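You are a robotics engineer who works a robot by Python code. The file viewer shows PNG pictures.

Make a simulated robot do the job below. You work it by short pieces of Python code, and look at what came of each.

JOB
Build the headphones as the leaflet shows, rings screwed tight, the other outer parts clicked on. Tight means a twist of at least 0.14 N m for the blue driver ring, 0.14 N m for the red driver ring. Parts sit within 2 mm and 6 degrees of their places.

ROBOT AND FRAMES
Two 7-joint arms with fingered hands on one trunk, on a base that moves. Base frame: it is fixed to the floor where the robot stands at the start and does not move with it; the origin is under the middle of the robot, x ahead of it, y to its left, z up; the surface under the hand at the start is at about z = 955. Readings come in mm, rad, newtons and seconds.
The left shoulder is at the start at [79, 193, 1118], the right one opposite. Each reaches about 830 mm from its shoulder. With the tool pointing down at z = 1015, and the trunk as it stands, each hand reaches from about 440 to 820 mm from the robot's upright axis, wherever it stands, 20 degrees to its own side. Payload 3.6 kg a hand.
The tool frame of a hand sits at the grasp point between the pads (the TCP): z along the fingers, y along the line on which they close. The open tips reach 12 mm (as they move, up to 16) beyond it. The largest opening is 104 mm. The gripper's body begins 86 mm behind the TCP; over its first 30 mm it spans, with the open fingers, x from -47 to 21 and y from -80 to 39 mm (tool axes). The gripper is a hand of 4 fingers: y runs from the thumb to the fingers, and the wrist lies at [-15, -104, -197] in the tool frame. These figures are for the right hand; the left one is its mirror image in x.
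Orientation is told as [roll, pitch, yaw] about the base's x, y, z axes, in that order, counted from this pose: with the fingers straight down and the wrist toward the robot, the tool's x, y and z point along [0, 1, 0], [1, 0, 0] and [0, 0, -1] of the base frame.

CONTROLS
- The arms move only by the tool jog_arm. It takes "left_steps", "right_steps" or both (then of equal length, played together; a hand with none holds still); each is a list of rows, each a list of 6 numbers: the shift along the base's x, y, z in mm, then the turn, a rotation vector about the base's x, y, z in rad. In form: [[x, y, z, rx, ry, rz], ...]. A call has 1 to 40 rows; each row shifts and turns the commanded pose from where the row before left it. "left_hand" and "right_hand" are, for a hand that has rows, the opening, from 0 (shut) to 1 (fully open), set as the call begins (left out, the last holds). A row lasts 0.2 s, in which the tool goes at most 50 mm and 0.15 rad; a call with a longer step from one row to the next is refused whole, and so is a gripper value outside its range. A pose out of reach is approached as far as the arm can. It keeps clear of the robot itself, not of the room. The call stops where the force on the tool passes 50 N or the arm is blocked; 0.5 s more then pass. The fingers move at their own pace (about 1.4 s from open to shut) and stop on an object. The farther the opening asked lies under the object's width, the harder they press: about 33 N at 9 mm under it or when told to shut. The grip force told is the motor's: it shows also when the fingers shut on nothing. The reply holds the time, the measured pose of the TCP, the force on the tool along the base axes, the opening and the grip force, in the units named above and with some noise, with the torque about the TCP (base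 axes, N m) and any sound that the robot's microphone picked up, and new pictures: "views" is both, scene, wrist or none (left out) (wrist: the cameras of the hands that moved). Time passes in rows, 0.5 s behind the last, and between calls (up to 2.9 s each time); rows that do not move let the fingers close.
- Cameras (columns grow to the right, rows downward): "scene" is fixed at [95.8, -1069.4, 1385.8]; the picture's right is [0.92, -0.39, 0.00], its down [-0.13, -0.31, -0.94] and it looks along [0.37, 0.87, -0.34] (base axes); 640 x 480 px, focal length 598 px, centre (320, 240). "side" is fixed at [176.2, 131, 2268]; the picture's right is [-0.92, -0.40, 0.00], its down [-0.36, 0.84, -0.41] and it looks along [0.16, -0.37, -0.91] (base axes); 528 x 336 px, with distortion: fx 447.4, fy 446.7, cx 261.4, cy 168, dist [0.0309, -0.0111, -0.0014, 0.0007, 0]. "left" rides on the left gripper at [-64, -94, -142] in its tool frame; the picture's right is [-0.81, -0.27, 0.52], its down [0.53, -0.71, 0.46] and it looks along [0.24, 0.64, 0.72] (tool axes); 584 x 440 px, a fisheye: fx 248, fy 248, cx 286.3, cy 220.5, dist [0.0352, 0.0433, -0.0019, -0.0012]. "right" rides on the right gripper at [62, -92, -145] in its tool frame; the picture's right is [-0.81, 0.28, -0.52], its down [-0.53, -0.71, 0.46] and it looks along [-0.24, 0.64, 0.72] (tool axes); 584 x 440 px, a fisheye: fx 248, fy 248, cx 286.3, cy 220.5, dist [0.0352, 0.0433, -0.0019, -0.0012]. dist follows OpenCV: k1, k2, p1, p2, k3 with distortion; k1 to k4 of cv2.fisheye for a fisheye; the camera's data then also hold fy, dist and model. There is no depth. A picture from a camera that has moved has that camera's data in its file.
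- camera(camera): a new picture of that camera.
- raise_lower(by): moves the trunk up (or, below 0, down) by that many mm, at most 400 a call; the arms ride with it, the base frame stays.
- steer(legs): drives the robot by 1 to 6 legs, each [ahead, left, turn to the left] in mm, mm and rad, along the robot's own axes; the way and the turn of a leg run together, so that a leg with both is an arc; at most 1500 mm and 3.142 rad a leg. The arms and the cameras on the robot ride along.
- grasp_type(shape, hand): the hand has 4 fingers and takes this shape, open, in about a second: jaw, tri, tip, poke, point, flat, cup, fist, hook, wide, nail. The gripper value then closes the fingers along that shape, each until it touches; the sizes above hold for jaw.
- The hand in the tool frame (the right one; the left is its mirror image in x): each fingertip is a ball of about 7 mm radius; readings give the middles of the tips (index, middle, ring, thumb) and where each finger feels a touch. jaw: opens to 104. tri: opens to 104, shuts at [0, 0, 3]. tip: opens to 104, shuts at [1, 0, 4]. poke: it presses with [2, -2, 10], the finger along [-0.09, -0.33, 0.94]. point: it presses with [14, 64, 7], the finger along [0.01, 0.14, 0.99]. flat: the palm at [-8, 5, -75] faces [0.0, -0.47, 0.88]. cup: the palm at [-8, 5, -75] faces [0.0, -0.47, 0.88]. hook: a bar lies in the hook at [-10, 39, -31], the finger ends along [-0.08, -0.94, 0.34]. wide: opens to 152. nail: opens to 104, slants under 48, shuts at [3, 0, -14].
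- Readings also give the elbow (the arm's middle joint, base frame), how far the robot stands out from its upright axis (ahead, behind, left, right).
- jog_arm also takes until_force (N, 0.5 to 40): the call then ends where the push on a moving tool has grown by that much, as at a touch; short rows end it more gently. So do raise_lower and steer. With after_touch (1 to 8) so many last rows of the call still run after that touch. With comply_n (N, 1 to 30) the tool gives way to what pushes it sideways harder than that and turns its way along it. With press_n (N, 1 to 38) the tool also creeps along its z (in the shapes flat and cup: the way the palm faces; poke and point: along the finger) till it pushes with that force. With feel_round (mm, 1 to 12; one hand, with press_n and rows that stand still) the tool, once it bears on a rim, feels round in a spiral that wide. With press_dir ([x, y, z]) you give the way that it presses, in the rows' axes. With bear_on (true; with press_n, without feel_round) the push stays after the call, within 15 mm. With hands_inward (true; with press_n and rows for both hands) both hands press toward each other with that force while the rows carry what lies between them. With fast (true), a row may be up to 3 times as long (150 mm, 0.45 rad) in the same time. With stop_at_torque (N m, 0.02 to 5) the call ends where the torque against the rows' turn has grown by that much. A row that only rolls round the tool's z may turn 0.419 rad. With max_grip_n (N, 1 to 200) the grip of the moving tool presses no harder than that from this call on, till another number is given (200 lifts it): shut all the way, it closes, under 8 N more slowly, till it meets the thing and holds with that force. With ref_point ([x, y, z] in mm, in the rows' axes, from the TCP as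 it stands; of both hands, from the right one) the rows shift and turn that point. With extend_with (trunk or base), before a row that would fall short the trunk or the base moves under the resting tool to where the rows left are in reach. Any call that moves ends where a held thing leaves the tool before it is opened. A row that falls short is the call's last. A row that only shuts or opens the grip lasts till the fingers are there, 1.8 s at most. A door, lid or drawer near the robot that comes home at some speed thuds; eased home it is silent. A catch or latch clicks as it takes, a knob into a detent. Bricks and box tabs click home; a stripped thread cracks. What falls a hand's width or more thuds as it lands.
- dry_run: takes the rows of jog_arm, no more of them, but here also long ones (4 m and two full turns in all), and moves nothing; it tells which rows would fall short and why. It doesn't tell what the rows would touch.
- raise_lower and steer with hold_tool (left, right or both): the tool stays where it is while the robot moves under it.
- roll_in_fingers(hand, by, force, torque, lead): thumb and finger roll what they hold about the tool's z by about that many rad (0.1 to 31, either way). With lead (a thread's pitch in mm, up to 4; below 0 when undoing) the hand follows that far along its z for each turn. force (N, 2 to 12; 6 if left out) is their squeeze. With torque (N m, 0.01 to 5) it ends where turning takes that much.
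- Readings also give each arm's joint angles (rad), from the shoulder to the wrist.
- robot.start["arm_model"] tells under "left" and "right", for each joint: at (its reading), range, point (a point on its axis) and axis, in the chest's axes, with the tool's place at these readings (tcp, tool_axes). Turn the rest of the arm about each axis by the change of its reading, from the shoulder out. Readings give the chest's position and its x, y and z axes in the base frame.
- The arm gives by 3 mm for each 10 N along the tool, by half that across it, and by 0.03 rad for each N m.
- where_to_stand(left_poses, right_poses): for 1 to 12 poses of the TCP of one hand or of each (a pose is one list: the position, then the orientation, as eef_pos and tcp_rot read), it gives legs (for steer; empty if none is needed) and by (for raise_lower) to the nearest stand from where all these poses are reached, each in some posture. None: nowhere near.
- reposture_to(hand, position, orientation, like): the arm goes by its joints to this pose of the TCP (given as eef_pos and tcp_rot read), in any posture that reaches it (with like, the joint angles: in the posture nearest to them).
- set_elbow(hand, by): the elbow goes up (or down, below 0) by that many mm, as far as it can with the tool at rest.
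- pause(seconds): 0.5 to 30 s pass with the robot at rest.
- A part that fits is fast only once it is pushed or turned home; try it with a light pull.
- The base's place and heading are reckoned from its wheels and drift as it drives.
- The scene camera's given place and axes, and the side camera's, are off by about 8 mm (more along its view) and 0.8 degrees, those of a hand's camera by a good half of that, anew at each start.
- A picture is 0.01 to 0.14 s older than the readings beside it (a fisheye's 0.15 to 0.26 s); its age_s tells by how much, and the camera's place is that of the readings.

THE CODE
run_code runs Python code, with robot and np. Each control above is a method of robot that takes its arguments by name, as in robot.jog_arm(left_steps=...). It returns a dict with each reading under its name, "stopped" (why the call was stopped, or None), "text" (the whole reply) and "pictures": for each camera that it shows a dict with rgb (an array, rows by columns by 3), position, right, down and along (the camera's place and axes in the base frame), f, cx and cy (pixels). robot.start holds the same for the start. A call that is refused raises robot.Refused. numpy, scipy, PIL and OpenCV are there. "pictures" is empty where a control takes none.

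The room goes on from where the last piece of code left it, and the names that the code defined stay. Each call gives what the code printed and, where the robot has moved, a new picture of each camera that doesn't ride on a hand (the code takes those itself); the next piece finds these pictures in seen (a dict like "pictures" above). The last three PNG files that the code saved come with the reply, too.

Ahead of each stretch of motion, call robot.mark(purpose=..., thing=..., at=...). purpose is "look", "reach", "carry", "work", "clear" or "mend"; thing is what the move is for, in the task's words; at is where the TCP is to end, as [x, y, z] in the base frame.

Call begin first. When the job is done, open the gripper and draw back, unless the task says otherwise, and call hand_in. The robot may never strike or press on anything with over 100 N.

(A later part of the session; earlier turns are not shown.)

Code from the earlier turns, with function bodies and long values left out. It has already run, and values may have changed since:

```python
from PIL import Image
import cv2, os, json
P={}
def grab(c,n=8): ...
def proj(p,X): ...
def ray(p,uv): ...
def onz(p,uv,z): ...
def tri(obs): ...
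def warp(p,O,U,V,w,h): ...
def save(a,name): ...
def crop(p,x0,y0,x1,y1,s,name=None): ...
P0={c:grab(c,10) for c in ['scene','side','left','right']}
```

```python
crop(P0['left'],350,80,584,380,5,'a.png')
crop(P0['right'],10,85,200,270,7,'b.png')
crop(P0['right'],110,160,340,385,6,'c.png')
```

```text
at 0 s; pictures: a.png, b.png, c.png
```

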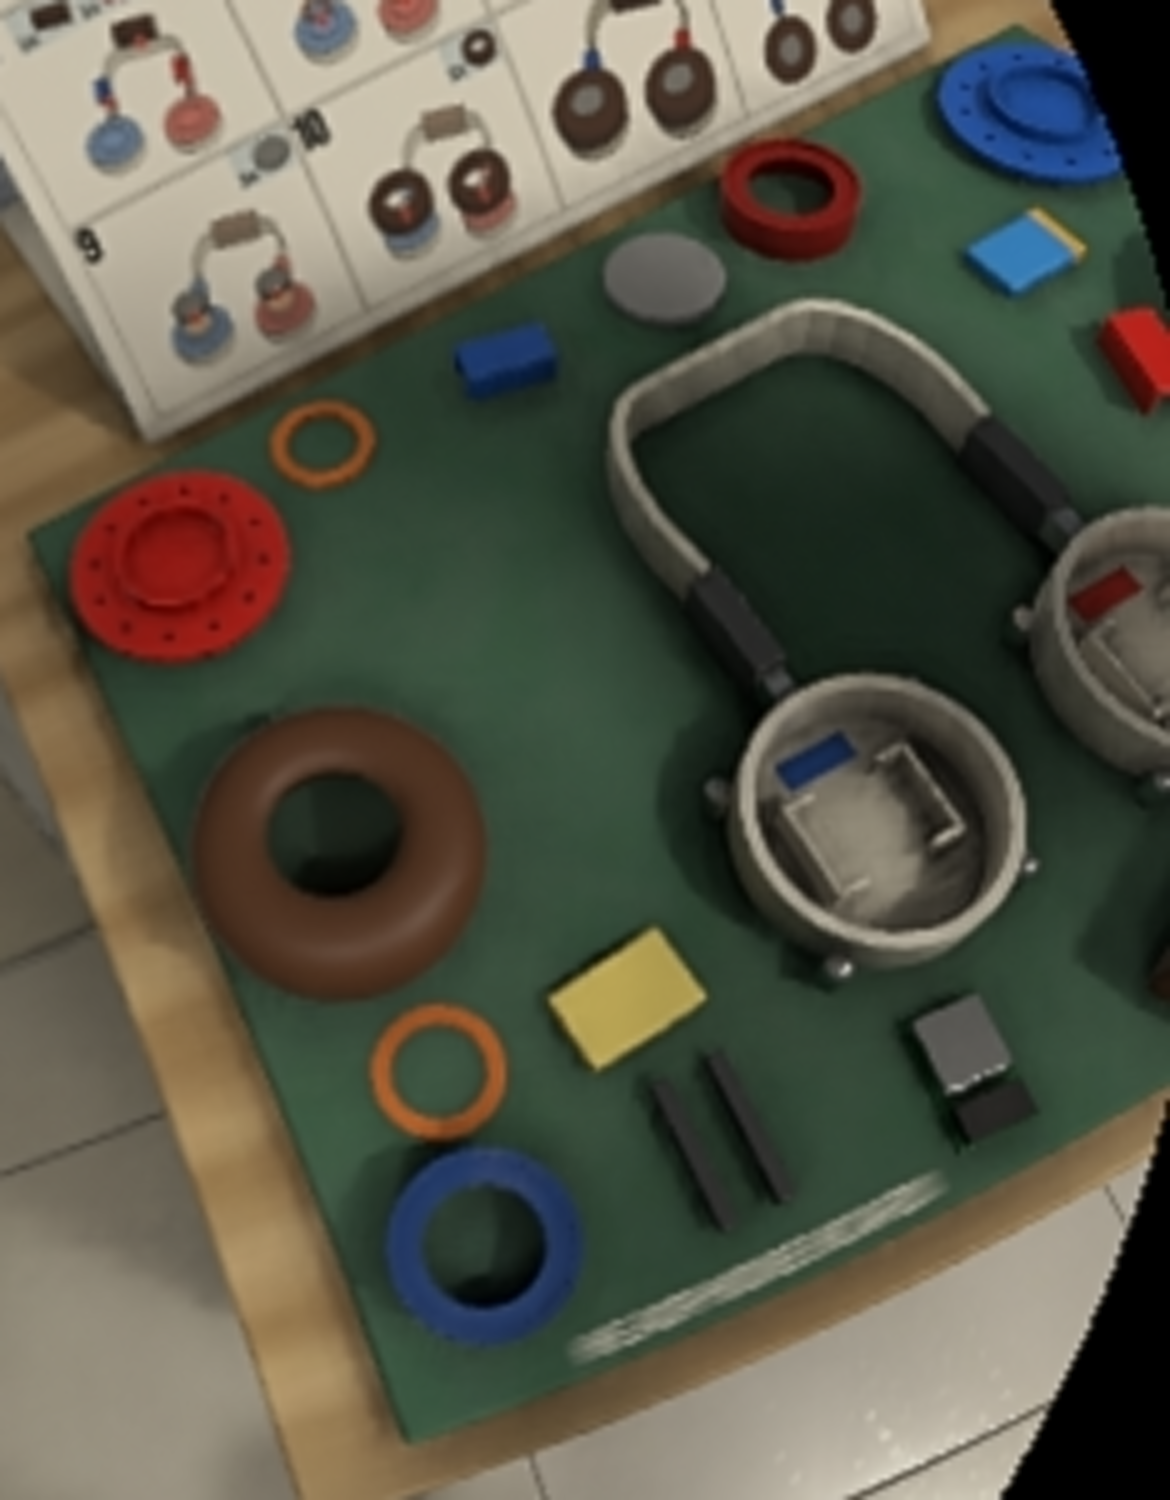

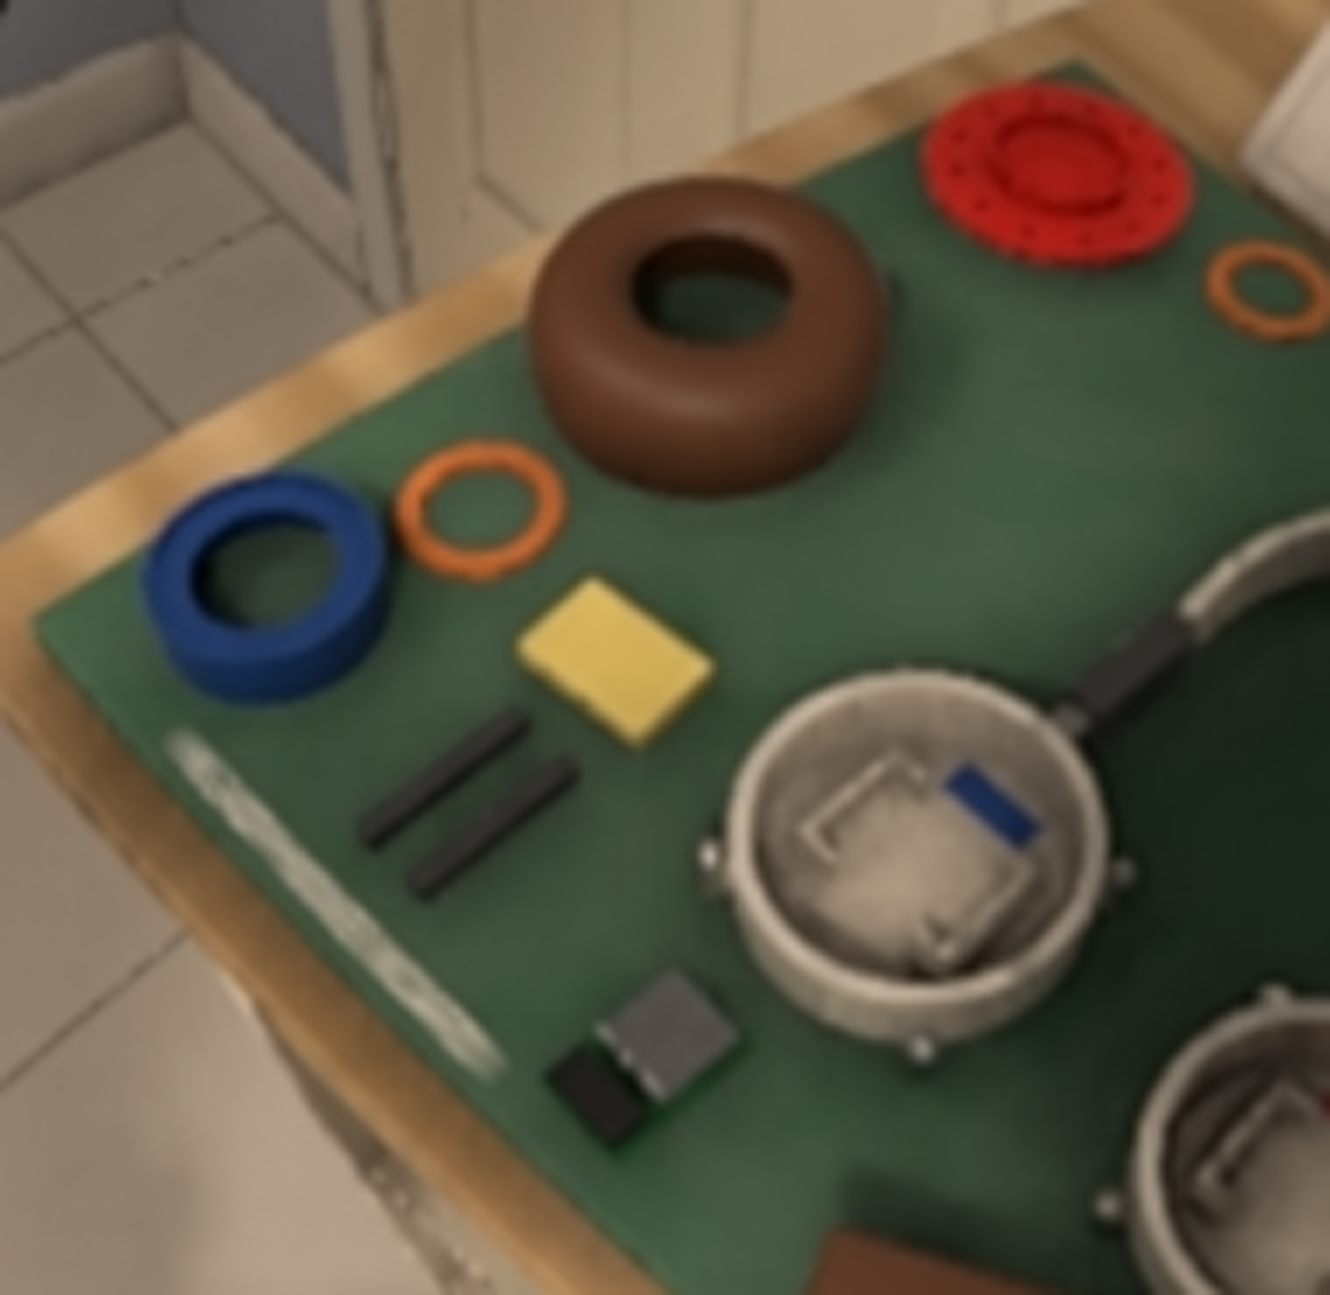

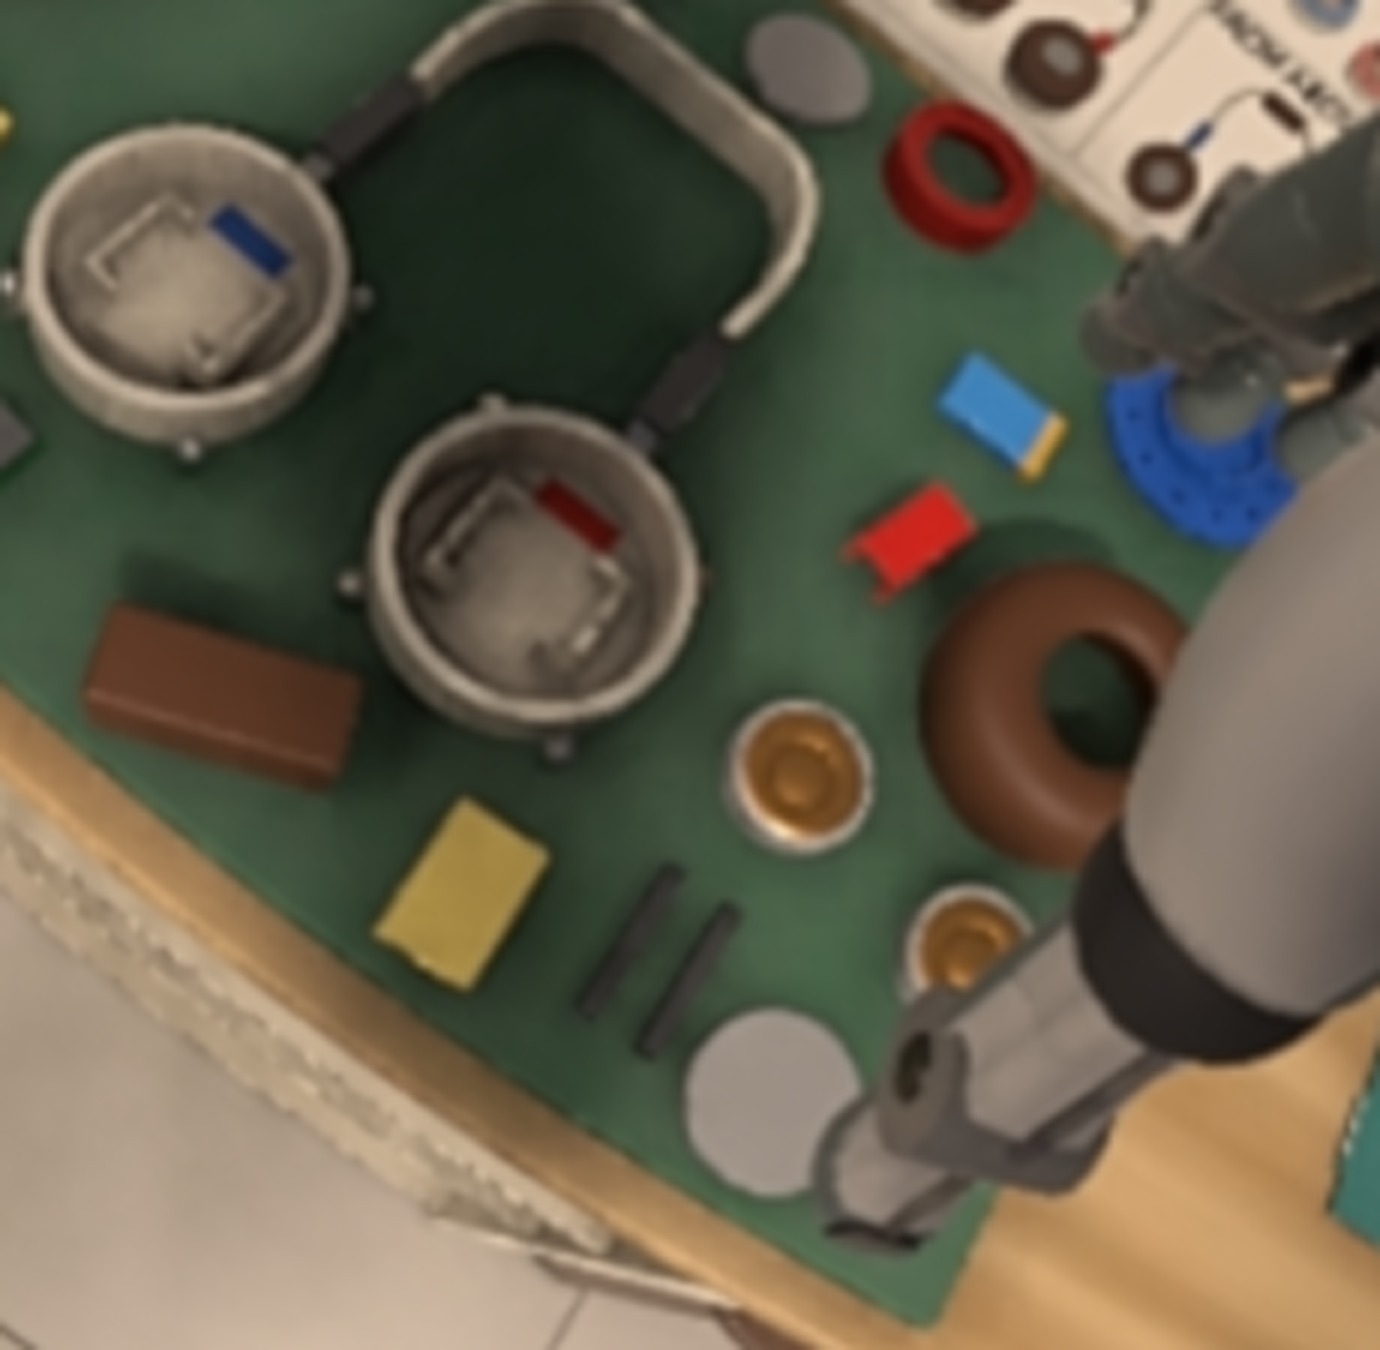

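```python
from scipy.optimize import least_squares
from scipy.spatial.transform import Rotation as Rot
def cp(off,s): return lambda x,y: np.array([off[0]+(x+.5)/s-.5, off[1]+(y+.5)/s-.5])
sA=cp((230,225),6); sB=cp((380,225),6); sd=cp((120,70),6); lA=cp((350,80),5); rB=cp((10,85),7); rC=cp((110,160),6)
la=cp((300,0),6); ra=cp((180,0),6); sa=cp((440,110),5)
OBS={
'M1':dict(scene=sA(80,242),side=sd(672,1212),left=lA(408,1440),right=rB(35,628)),
'M2':dict(scene=sA(468,1305),right=rC(930,1330),side=sd(1180,405)),
'M3':dict(side=sd(82,850),left=lA(30,535),right=rB(1075,62)),
'M4':dict(scene=sB(1280,1022),side=sd(633,117),left=lA(1020,25)),
'gasN':dict(scene=sA(419,262),left=lA(439,1071),right=rB(481,509)),
'gasF':dict(scene=sB(317,283),side=sd(267,684),left=lA(322,443),right=ra(69,759)),
'discF':dict(scene=sB(551,503),side=sd(448,456),left=lA(664,274),right=rC(809,66)),
'discN':dict(scene=sA(530,1028),side=sd(1073,465),right=rC(773,1101)),
'drv1':dict(scene=sA(837,849),side=sd(911,451),right=rC(803,775)),
'drv2':dict(scene=sA(874,1040),side=sd(998,369)),
'cupB':dict(scene=sA(568,399),side=sd(707,760),left=lA(878,811),right=rB(918,837)),
'cupR':dict(scene=sA(705,606),side=sd(828,578),right=rC(538,565)),
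'foamL':dict(side=sd(632,928),left=lA(628,997),right=rB(615,659)),
'foamR':dict(scene=sA(419,783),side=sd(987,604),right=rC(462,893)),
'bat':dict(scene=sB(553,770),side=sd(680,336),left=lA(1025,248),right=rC(1004,413)),
'ringB':dict(scene=sA(240,223),side=sd(636,1092),left=lA(484,1246),right=rB(266,568)),
'ringR':dict(scene=sB(697,570),side=sd(509,353),left=lA(791,184),right=rC(966,166)),
'bafR':dict(scene=sA(1055,165),side=sd(212,812),left=lA(174,554),right=rB(1060,158)),
'bafB':dict(scene=sB(933,873),side=sd(666,198)),
'leaf_bl':dict(scene=sB(383,230),side=sd(128,730),left=la(478,1008),right=ra(42,650)),
'leaf_br':dict(scene=sB(1245,942),side=sd(573,152),left=la(1416,526)),
'leaf_tl':dict(scene=sa(447,68),left=la(40,222),right=ra(524,35)),
'shield':dict(scene=sA(315,460),side=sd(811,849),left=lA(962,1042),right=rB(668,1033)),
'bluemark':dict(side=sd(665,746),left=lA(816,761),right=rB(993,805)),
'redmark':dict(side=sd(788,567),left=lA(1105,593),right=rC(578,515)),
}
def adj(p,x):
    q=dict(p); Rm=Rot.from_rotvec(x[3:6]).as_matrix()
    q['position']=p['position']+x[:3]
    for k in ['right','down','along']: q[k]=Rm@p[k]
    return q
cams=['scene','side','left','right']; names=list(OBS)
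X0=np.array([tri([(P0[c],uv) for c,uv in OBS[n].items()])[0] for n in names])
sig={'scene':(6,.01),'side':(6,.01),'left':(3,.006),'right':(3,.006)}
def res(v):
    C={c:adj(P0[c],v[6*i:6*i+6]) for i,c in enumerate(cams)}; X=v[24:].reshape(-1,3); r=[]
    for n,x in zip(names,X):
        for c,uv in OBS[n].items(): r+=list((proj(C[c],x)-uv)/0.4)
    for i,c in enumerate(cams): r+=list(v[6*i:6*i+3]/sig[c][0])+list(v[6*i+3:6*i+6]/sig[c][1])
    zs=[X[names.index(m)][2] for m in ['M1','M2','M3','M4']]
    r+=list((np.array(zs)-np.mean(zs))/0.3)
    return np.array(r)
s=least_squares(res,np.r_[np.zeros(24),X0.ravel()],loss='soft_l1',x_scale='jac')
np.set_printoptions(precision=2,suppress=True,linewidth=150)
C0={c:adj(P0[c],s.x[6*i:6*i+6]) for i,c in enumerate(cams)}
for i,c in enumerate(cams): print(c,s.x[6*i:6*i+3],np.degrees(s.x[6*i+3:6*i+6]))
XX=dict(zip(names,s.x[24:].reshape(-1,3)))
for n in names: print(n,XX[n],[ (c,np.round(proj(C0[c],XX[n])-uv,1).tolist()) for c,uv in OBS[n].items()])
```

```text
scene [-5.71 -0.6  -3.77] [-0.33 -0.32  0.45]
side [ 0.92  1.84 -0.08] [ 0.13  0.15 -0.05]
left [-2.29 -0.9   8.46] [-0.2   0.28 -0.31]
right [ 5.46  0.58 -2.7 ] [-0.22  0.12  0.26]
M1 [353.34 -61.32 959.16] [('scene', [0.1, 0.3]), ('side', [-0.1, -0.2]), ('left', [0.1, 0.1]), ('right', [-0.1, -0.3])]
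M2 [ 283.11 -573.99  959.15] [('scene', [-0.0, -0.0]), ('right', [-0.1, -0.1]), ('side', [0.1, -0.8])]
M3 [ 707.   -108.52  959.19] [('side', [-0.2, -0.3]), ('left', [-0.0, 0.0]), ('right', [-0.2, 0.2])]
M4 [ 638.04 -621.94  959.17] [('scene', [-0.1, 0.1]), ('side', [0.1, -0.2]), ('left', [-0.2, -0.2])]
gasN [ 443.08 -121.28  963.15] [('scene', [-0.1, -0.2]), ('left', [-0.1, -0.0]), ('right', [0.1, 0.3])]
gasF [ 661.74 -224.43  962.95] [('scene', [0.1, -0.1]), ('side', [0.0, 0.1]), ('left', [0.0, 0.1]), ('right', [0.1, 0.1])]
discF [ 634.4  -379.94  966.27] [('scene', [0.3, -0.4]), ('side', [-0.0, 0.1]), ('left', [0.0, 0.2]), ('right', [-0.1, 0.4])]
discN [ 321.89 -508.57  966.02] [('scene', [0.1, -0.0]), ('side', [-0.1, 0.4]), ('right', [0.1, 0.1])]
drv1 [ 404.06 -480.38  971.96] [('scene', [0.1, -0.0]), ('side', [0.2, 0.0]), ('right', [-0.1, 0.0])]
drv2 [ 379.48 -544.99  971.83] [('scene', [0.1, -0.0]), ('side', [0.3, 0.2])]
cupB [ 429.45 -271.05  983.07] [('scene', [0.0, 0.1]), ('side', [-0.0, 0.1]), ('left', [0.1, -0.1]), ('right', [-0.1, -0.1])]
cupR [ 413.73 -390.57  983.41] [('scene', [-0.3, 0.2]), ('side', [0.2, -0.5]), ('right', [0.0, -0.7])]
foamL [ 429.9  -180.1   968.09] [('side', [-0.0, -0.2]), ('left', [-0.0, 0.2]), ('right', [0.1, -0.0])]
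foamR [ 333.33 -414.78  967.27] [('scene', [-0.0, 0.0]), ('side', [0.0, 0.1]), ('right', [0.1, -0.0])]
bat [ 551.11 -495.38  967.32] [('scene', [0.0, 0.0]), ('side', [-0.5, 0.3]), ('left', [0.2, -0.2]), ('right', [-0.1, 0.0])]
ringB [ 391.54 -105.04  977.06] [('scene', [-0.0, -0.1]), ('side', [-0.0, -0.5]), ('left', [-0.2, -0.2]), ('right', [-0.3, 0.3])]
ringR [ 627.84 -444.93  978.1 ] [('scene', [-0.3, 0.3]), ('side', [0.1, 0.1]), ('left', [-0.1, -0.2]), ('right', [0.4, -0.4])]
bafR [ 648.77 -147.59  974.67] [('scene', [-0.2, 0.2]), ('side', [0.1, 0.5]), ('left', [0.0, -0.1]), ('right', [0.4, -0.4])]
bafB [ 591.96 -570.32  974.91] [('scene', [0.0, -0.0]), ('side', [0.1, 0.1])]
leaf_bl [ 719.06 -174.72  952.88] [('scene', [0.2, -0.0]), ('side', [-0.0, 0.4]), ('left', [0.3, 0.2]), ('right', [0.1, -0.3])]
leaf_br [ 662.11 -590.27  953.36] [('scene', [0.0, -0.1]), ('side', [-0.0, -0.3]), ('left', [0.0, 0.5])]
leaf_tl [ 866.02 -195.06 1215.12] [('scene', [0.0, -0.1]), ('left', [-0.0, -0.1]), ('right', [-0.2, 0.2])]
shield [ 364.65 -252.48  968.65] [('scene', [-0.1, -0.1]), ('side', [-0.3, 0.1]), ('left', [0.0, 0.1]), ('right', [0.2, 0.1])]
bluemark [ 455.46 -274.93  966.87] [('side', [0.1, 0.0]), ('left', [-0.1, -0.2]), ('right', [-0.1, 0.1])]
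redmark [ 439.52 -393.83  966.34] [('side', [-0.1, -0.2]), ('left', [0.0, 0.0]), ('right', [-0.1, 0.0])]
at 0 s; pictures: none, as the robot has not moved
```

```python
def top(p,xc,yc,z,half,s,name=None,grid=10,hy=None):
    # picture: up=+x, left=+y
    hy=hy or half
    w=int(2*hy*s); h=int(2*half*s)
    a=warp(p,[xc+half,yc+hy,z],[0,-1/s,0],[-1/s,0,0],w,h)
    a=np.ascontiguousarray(np.clip(a,0,255).astype(np.uint8))
    if grid:
        for x in np.arange(np.ceil((xc-half)/grid)*grid,xc+half,grid):
            i=int(round((xc+half-x)*s)); cv2.line(a,(0,i),(8,i),(255,255,0),1); cv2.putText(a,str(int(x)),(10,i+4),0,.4,(255,255,0),1)
        for y in np.arange(np.ceil((yc-hy)/grid)*grid,yc+hy,grid):
            j=int(round((yc+hy-y)*s)); cv2.line(a,(j,0),(j,8),(255,255,0),1); cv2.putText(a,str(int(y)),(j-14,20),0,.35,(255,255,0),1)
    if name: save(a,name)
    return a
top(C0['side'],495,-340,966,225,2.4,'a.png',50,300)
bl,br,tl=XX['leaf_bl'],XX['leaf_br'],XX['leaf_tl']
U=(br-bl); W=np.linalg.norm(U); U/=W; V=bl-tl; H=np.linalg.norm(V); V/=H
print(W,H,U,V,U@V)
LEAF=(tl,U,V,W,H)
save(warp(C0['left'],tl,U/3.3,V/3.3,int(W*3.3),int(H*3.3)),'b.png')
save(warp(C0['scene'],tl,U/3.3,V/3.3,int(W*3.3),int(H*3.3)),'c.png')
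```

```text
419.4368277666077 301.2997788716646 [-0.14 -0.99  0.  ] [-0.49  0.07 -0.87] -0.0016623815860929976
at 0 s; pictures: a.png, b.png, c.png
```

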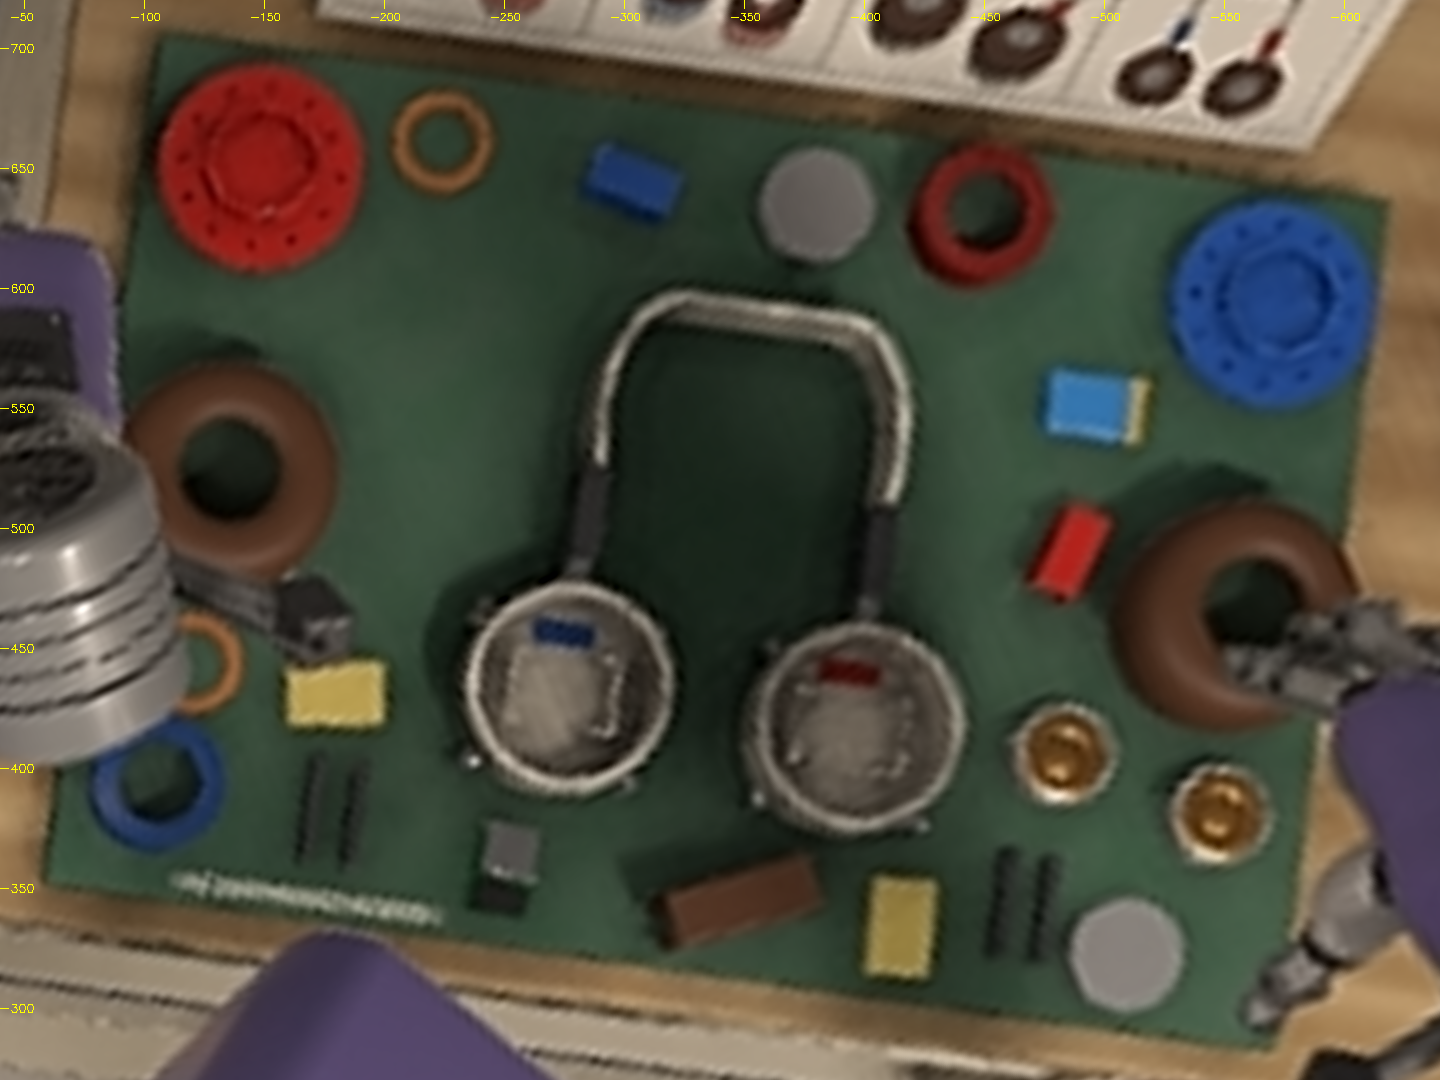

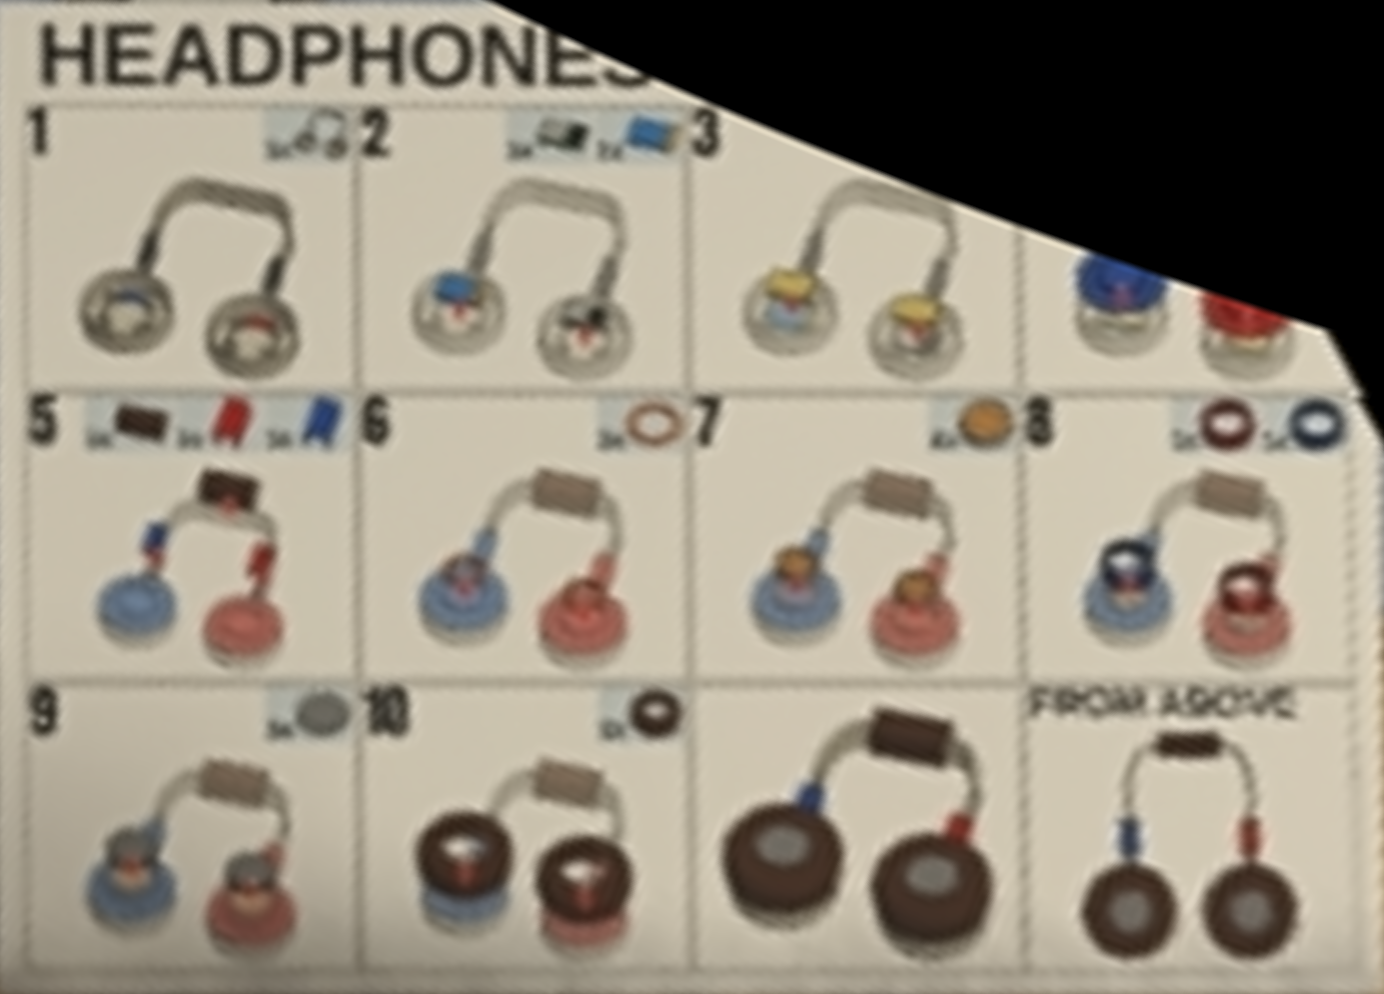

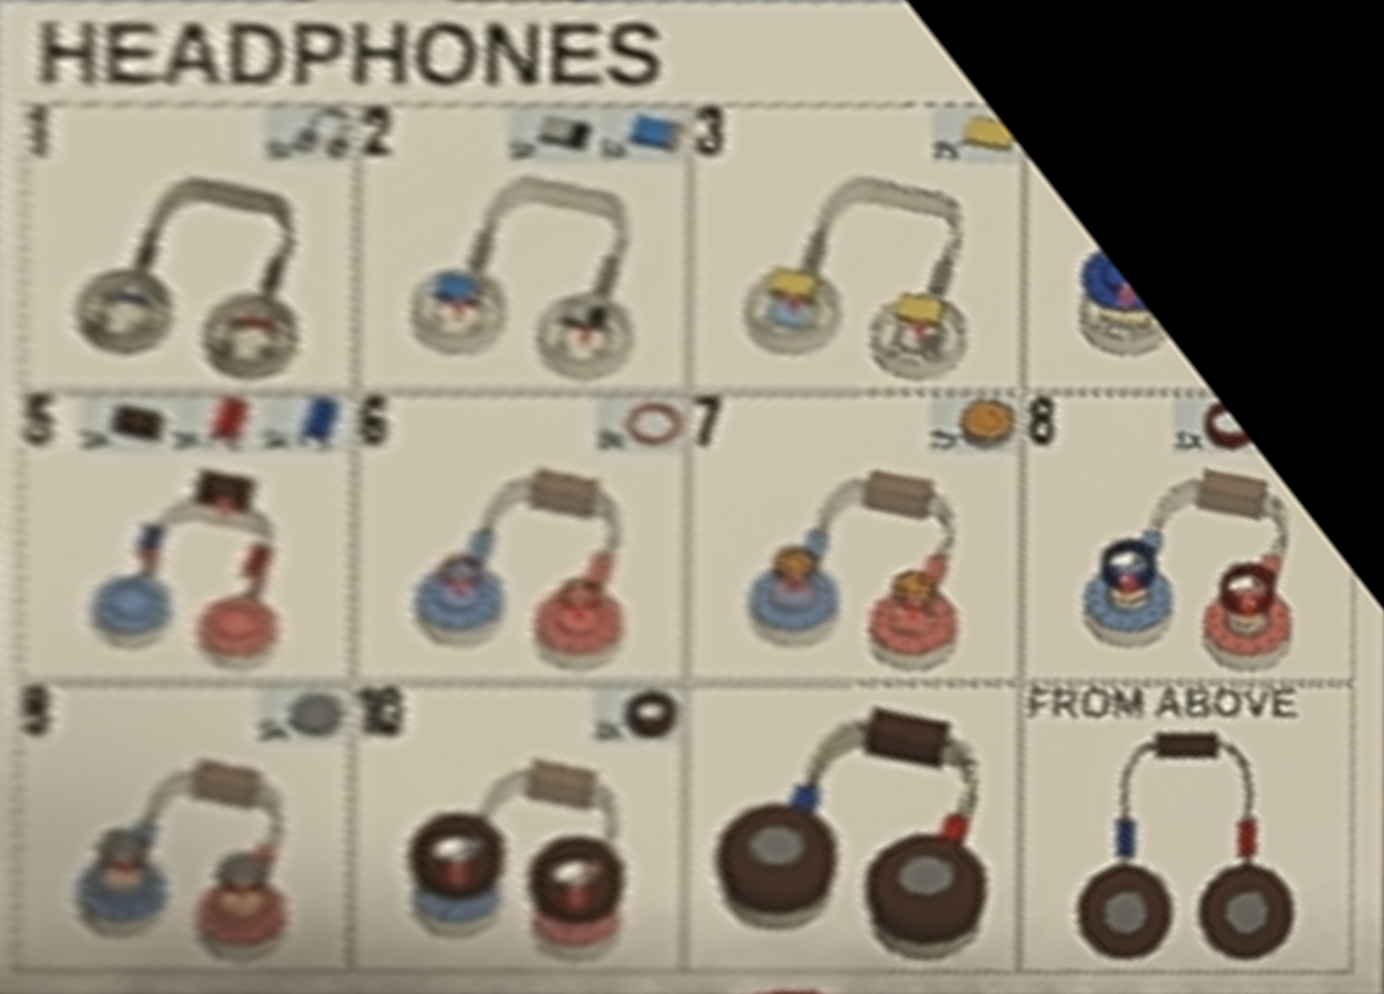

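```python
R0=np.array([[0,1,0],[1,0,0],[0,0,-1.]]).T
def Rtool(rpy): return Rot.from_euler('xyz',rpy).as_matrix()@R0
AM=robot.start['arm_model']
def fk(hand,q,chestp,chestR,full=False):
    m=AM[hand]; T=np.eye(3); t=np.zeros(3); pts=[]; axs=[]
    for i in range(7):
        a=np.array(m['axis'][i]);a=a/np.linalg.norm(a); p=np.array(m['point'][i])
        pts.append(T@p+t); axs.append(T@a)
        Ri=Rot.from_rotvec(a*(q[i]-m['at'][i])).as_matrix()
        t=t+T@(p-Ri@p); T=T@Ri
    P=T@np.array(m['tcp'])+t; A=T@np.array(m['tool_axes']).T
    if full: return chestp+chestR@P, chestR@A, np.array([chestp+chestR@p for p in pts])
    return chestp+chestR@P, chestR@A
st=robot.start
cp0=np.array(st['chest position']); cR0=np.array(st['chest axes']).T
for h in ['left','right']:
    print(fk(h,st[h+'_joint angles'],cp0,cR0,True))
TH=np.radians(-7.7)
Lp=[[355,-251,965,0,0,TH-1.5],[414,-391,975,0,0,TH],[430,-180,965,0,0,0],[649,-148,970,0,0,0],[443,-121,965,0,0,0],[662,-224,965,0,0,0],[391,-105,970,0,0,0],[523,-135,980,0,0,0],[644,-303,970,0,0,-0.3],[508,-282,985,0,0,TH-1.57],[429,-271,1060,0,0,0]]
Rp=[[551,-495,965,0,0,0],[429,-271,975,0,0,TH],[333,-415,965,0,0,1.5],[592,-570,970,0,0,0],[345,-348,975,0,0,0.35],[590,-352,990,0,0,TH],[490,-487,970,0,0,1.2],[379,-545,970,0,0,0],[628,-445,970,0,0,0],[322,-509,965,0,0,0],[414,-391,1060,0,0,0]]
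r=robot.where_to_stand(left_poses=Lp,right_poses=Rp); print(r['text'])
```

```text
(array([ 474.48,   -7.23, 1214.  ]), array([[-0.,  1., -0.],
       [ 1.,  0., -0.],
       [-0., -0., -1.]]), array([[  79.23,  125.6 , 1117.71],
       [  79.23,  193.6 , 1117.71],
       [ 161.96,  218.04, 1153.99],
       [ 355.55,  250.25, 1254.08],
       [ 377.8 ,  176.72, 1312.83],
       [ 370.19,    7.7 , 1411.37],
       [ 403.26,    7.73, 1367.46]]))
(array([ 339.44, -441.81, 1198.43]), array([[-0.,  1.,  0.],
       [ 1.,  0.,  0.],
       [ 0.,  0., -1.]]), array([[  79.23, -123.6 , 1117.71],
       [  79.23, -191.6 , 1117.71],
       [  79.24, -285.2 , 1118.86],
       [  93.7 , -503.31, 1146.91],
       [ 141.27, -507.57, 1230.94],
       [ 234.6 , -456.79, 1395.51],
       [ 267.74, -456.8 , 1351.61]]))
legs: [[0.0, -75.0, 0.0], [0.0, 0.0, -0.262]]
by: 0.0
at 0 s; pictures: scene, side
```

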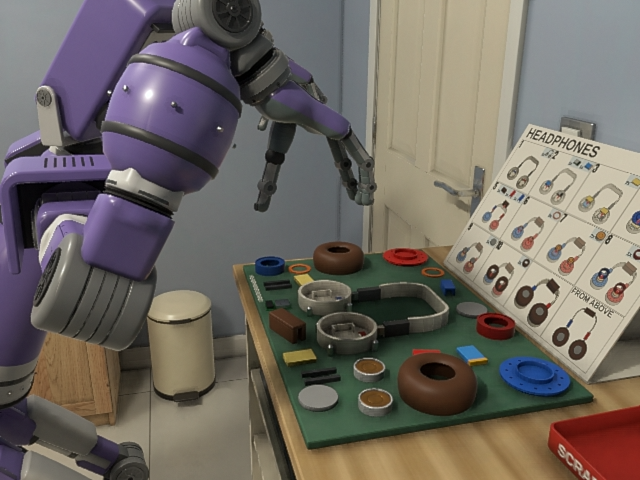

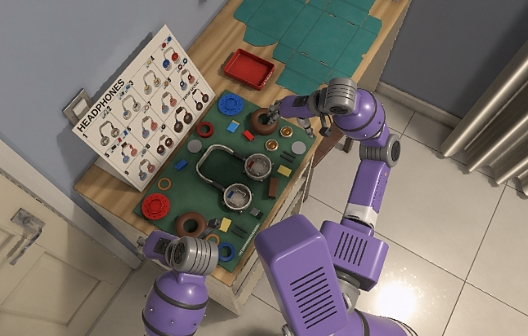

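```python
import time
def rotv(a,th):
    K=np.array([[0,-a[2],a[1]],[a[2],0,-a[0]],[-a[1],a[0],0]]); return np.eye(3)+np.sin(th)*K+(1-np.cos(th))*K@K
MM={h:dict(a=[np.array(x)/np.linalg.norm(x) for x in AM[h]['axis']],p=np.array(AM[h]['point']),at=np.array(AM[h]['at']),lo=np.array(AM[h]['range'])[:,0],hi=np.array(AM[h]['range'])[:,1],tcp=np.array(AM[h]['tcp']),A=np.array(AM[h]['tool_axes']).T) for h in AM}
def fkc(h,q):
    m=MM[h]; T=np.eye(3); t=np.zeros(3); pts=np.zeros((7,3)); axs=np.zeros((7,3))
    for i in range(7):
        pts[i]=T@m['p'][i]+t; axs[i]=T@m['a'][i]
        Ri=rotv(m['a'][i],q[i]-m['at'][i]); t=t+T@(m['p'][i]-Ri@m['p'][i]); T=T@Ri
    return T@m['tcp']+t,T@m['A'],pts,axs
def ik(h,P,Rm,q0,it=60):
    m=MM[h]; q=np.array(q0,float); mid=(m['lo']+m['hi'])/2; hw=(m['hi']-m['lo'])/2
    for k in range(it):
        p,A,pts,axs=fkc(h,q)
        E=Rm@A.T; w=Rot.from_matrix(E).as_rotvec()
        e=np.r_[(P-p)/300,w]
        J=np.r_[np.cross(axs,p-pts).T/300,axs.T]
        Jp=J.T@np.linalg.inv(J@J.T+1e-4*np.eye(6))
        mg=np.minimum(q-m['lo'],m['hi']-q); g=-np.sign(q-mid)*np.exp(-mg/0.2)
        g=g/max(np.abs(g).max(),1e-3)*0.15*(1-k/it)*(k<it-8)
        dq=Jp@e+(np.eye(7)-Jp@J)@g
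        dq*=min(1,0.4/np.abs(dq).max()); q=q+dq
    p,A,pts,axs=fkc(h,q); err=np.linalg.norm(P-p)+300*np.linalg.norm(Rot.from_matrix(Rm@A.T).as_rotvec())
    mg=np.minimum(q-m['lo'],m['hi']-q)
    return q,err,mg,pts
def chest_at(x,y,th,dz=0):
    Rz=rotv([0,0,1],th); return np.array([x,y,0])+Rz@(cp0-np.array([1.5,-.9,0]))+[0,0,dz],Rz@cR0
qs={'right':np.array(st['right_joint angles']),'left':np.array(st['right_joint angles'])}
def margin(h,pos,yaw,ch):
    c,Rc=ch
    q,err,mg,pts=ik(h,Rc.T@(np.array(pos)-c),Rc.T@Rtool([0,0,yaw]),seed[h],30)
    return (mg.min() if err<2 else -9),int(mg.argmin()),q,c+Rc@pts[3]
seed={'right':np.array(st['right_joint angles']),'left':None}
ch=chest_at(0,0,0)
q,err,mg,pts=ik('left',cR0.T@(np.array([339,443,1198])-cp0),cR0.T@Rtool([0,0,0]),st['left_joint angles']); print(q,err,mg)
seed['left']=q
t=time.time()
yaws=np.radians(np.arange(-90,121,30))
print(np.degrees(yaws))
for d,dz in [(500,0),(500,120),(560,0),(560,120)]:
    ch=chest_at(0,0,0,dz); print('d',d,'dz',dz)
    for nm,(u,v,z) in dict(near=(-85,-90,965),cupR=(0,-60,975),cupRhi=(0,-60,1070),cupB=(0,60,975),cupBhi=(0,60,1070),far=(200,-215,970),band=(170,0,990),farL=(200,210,970)).items():
        print(nm.ljust(7),' '.join('%5.2f/%d'%margin('right',[d+u,v,z],y,ch)[:2] for y in yaws))
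print(time.time()-t)
```

```text
[ 2.26  1.55 -0.64  1.83  1.68 -1.99  0.29] 2.6123756578850465e-13 [0.7  1.01 1.93 0.69 1.19 0.02 2.71]
[-90. -60. -30.   0.  30.  60.  90. 120.]
d 500 dz 0
near    -0.31/1 -0.24/1 -0.09/1  0.04/3  0.07/3  0.22/3  0.36/1  0.23/1
cupR    -0.45/1 -0.34/1 -0.19/1 -0.00/1  0.14/1  0.19/1  0.13/1 -0.02/1
cupRhi  -0.47/1 -0.34/1 -0.18/1 -0.00/1  0.13/1  0.17/1  0.11/1 -0.06/1
cupB    -0.84/1 -0.72/1 -0.57/1 -0.39/1 -0.24/1 -0.15/1 -0.17/1 -0.32/1
cupBhi  -0.87/1 -0.72/1 -0.56/1 -0.38/1 -0.23/1 -0.15/1 -0.20/1 -0.36/1
far     -9.00/1 -0.30/1 -0.10/1  0.03/1  0.05/1 -0.16/1 -9.00/1 -9.00/1
band    -9.00/1 -0.87/1 -0.57/1 -0.39/1 -0.29/1 -0.32/1 -9.00/1 -9.00/1
farL    -9.00/1 -9.00/1 -9.00/1 -9.00/1 -9.00/1 -9.00/1 -9.00/1 -9.00/1
d 500 dz 120
near    -0.33/1 -0.26/1 -0.12/1  0.06/3  0.09/3  0.25/3  0.29/1  0.17/1
cupR    -0.46/1 -0.36/1 -0.21/1 -0.03/1  0.11/1  0.10/1  0.11/1 -0.04/1
cupRhi  -0.45/1 -0.34/1 -0.19/1 -0.00/1  0.14/1  0.18/1  0.13/1 -0.02/1
cupB    -0.85/1 -0.74/1 -0.59/1 -0.42/1 -0.26/1 -0.22/1 -0.18/1 -0.33/1
cupBhi  -0.84/1 -0.72/1 -0.57/1 -0.40/1 -0.24/1 -0.16/1 -0.17/1 -0.31/1
far     -9.00/1 -0.31/1 -0.12/1 -0.01/1  0.03/1 -0.19/1 -9.00/1 -9.00/1
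band    -9.00/1 -0.86/1 -0.57/1 -0.40/1 -0.31/1 -0.31/1 -9.00/1 -9.00/1
farL    -9.00/1 -9.00/1 -9.00/1 -9.00/1 -9.00/1 -9.00/1 -9.00/1 -9.00/1
d 560 dz 0
near    -0.34/1 -0.24/1 -0.08/1  0.11/1  0.26/1  0.30/1  0.25/1  0.11/1
cupR    -0.53/1 -0.39/1 -0.22/1 -0.05/1  0.06/1  0.09/1  0.00/1 -0.19/1
cupRhi  -0.57/1 -0.41/1 -0.24/1 -0.07/1  0.05/1  0.06/1 -0.04/1 -0.26/1
cupB    -0.98/1 -0.77/1 -0.59/1 -0.41/1 -0.27/1 -0.21/1 -0.28/1 -0.50/1
cupBhi  -9.00/1 -0.80/1 -0.60/1 -0.42/1 -0.28/1 -0.23/1 -0.32/1 -0.59/1
far     -9.00/1 -9.00/1 -0.33/1 -0.20/1 -9.00/1 -9.00/1 -9.00/1 -9.00/1
band    -9.00/1 -9.00/1 -0.90/1 -0.56/1 -0.50/1 -9.00/1 -9.00/1 -9.00/1
farL    -9.00/1 -9.00/1 -9.00/1 -9.00/1 -9.00/1 -9.00/1 -9.00/1 -9.00/1
d 560 dz 120
near    -0.35/1 -0.26/1 -0.11/1  0.08/1  0.22/1  0.23/1  0.21/1  0.07/1
cupR    -0.54/1 -0.40/1 -0.24/1 -0.08/1  0.02/1  0.07/1 -0.01/1 -0.21/1
cupRhi  -0.53/1 -0.39/1 -0.22/1 -0.06/1  0.06/1  0.09/1  0.01/1 -0.19/1
cupB    -0.99/1 -0.79/1 -0.61/1 -0.44/1 -0.31/1 -0.26/1 -0.29/1 -0.51/1
cupBhi  -0.97/1 -0.77/1 -0.59/1 -0.42/1 -0.28/1 -0.21/1 -0.28/1 -0.49/1
far     -9.00/1 -9.00/1 -0.35/1 -0.22/1 -9.00/1 -9.00/1 -9.00/1 -9.00/1
band    -9.00/1 -9.00/1 -0.85/1 -0.57/1 -0.49/1 -9.00/1 -9.00/1 -9.00/1
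farL    -9.00/1 -9.00/1 -9.00/1 -9.00/1 -9.00/1 -9.00/1 -9.00/1 -9.00/1
4.628911972045898
at 0 s; pictures: none, as the robot has not moved
```

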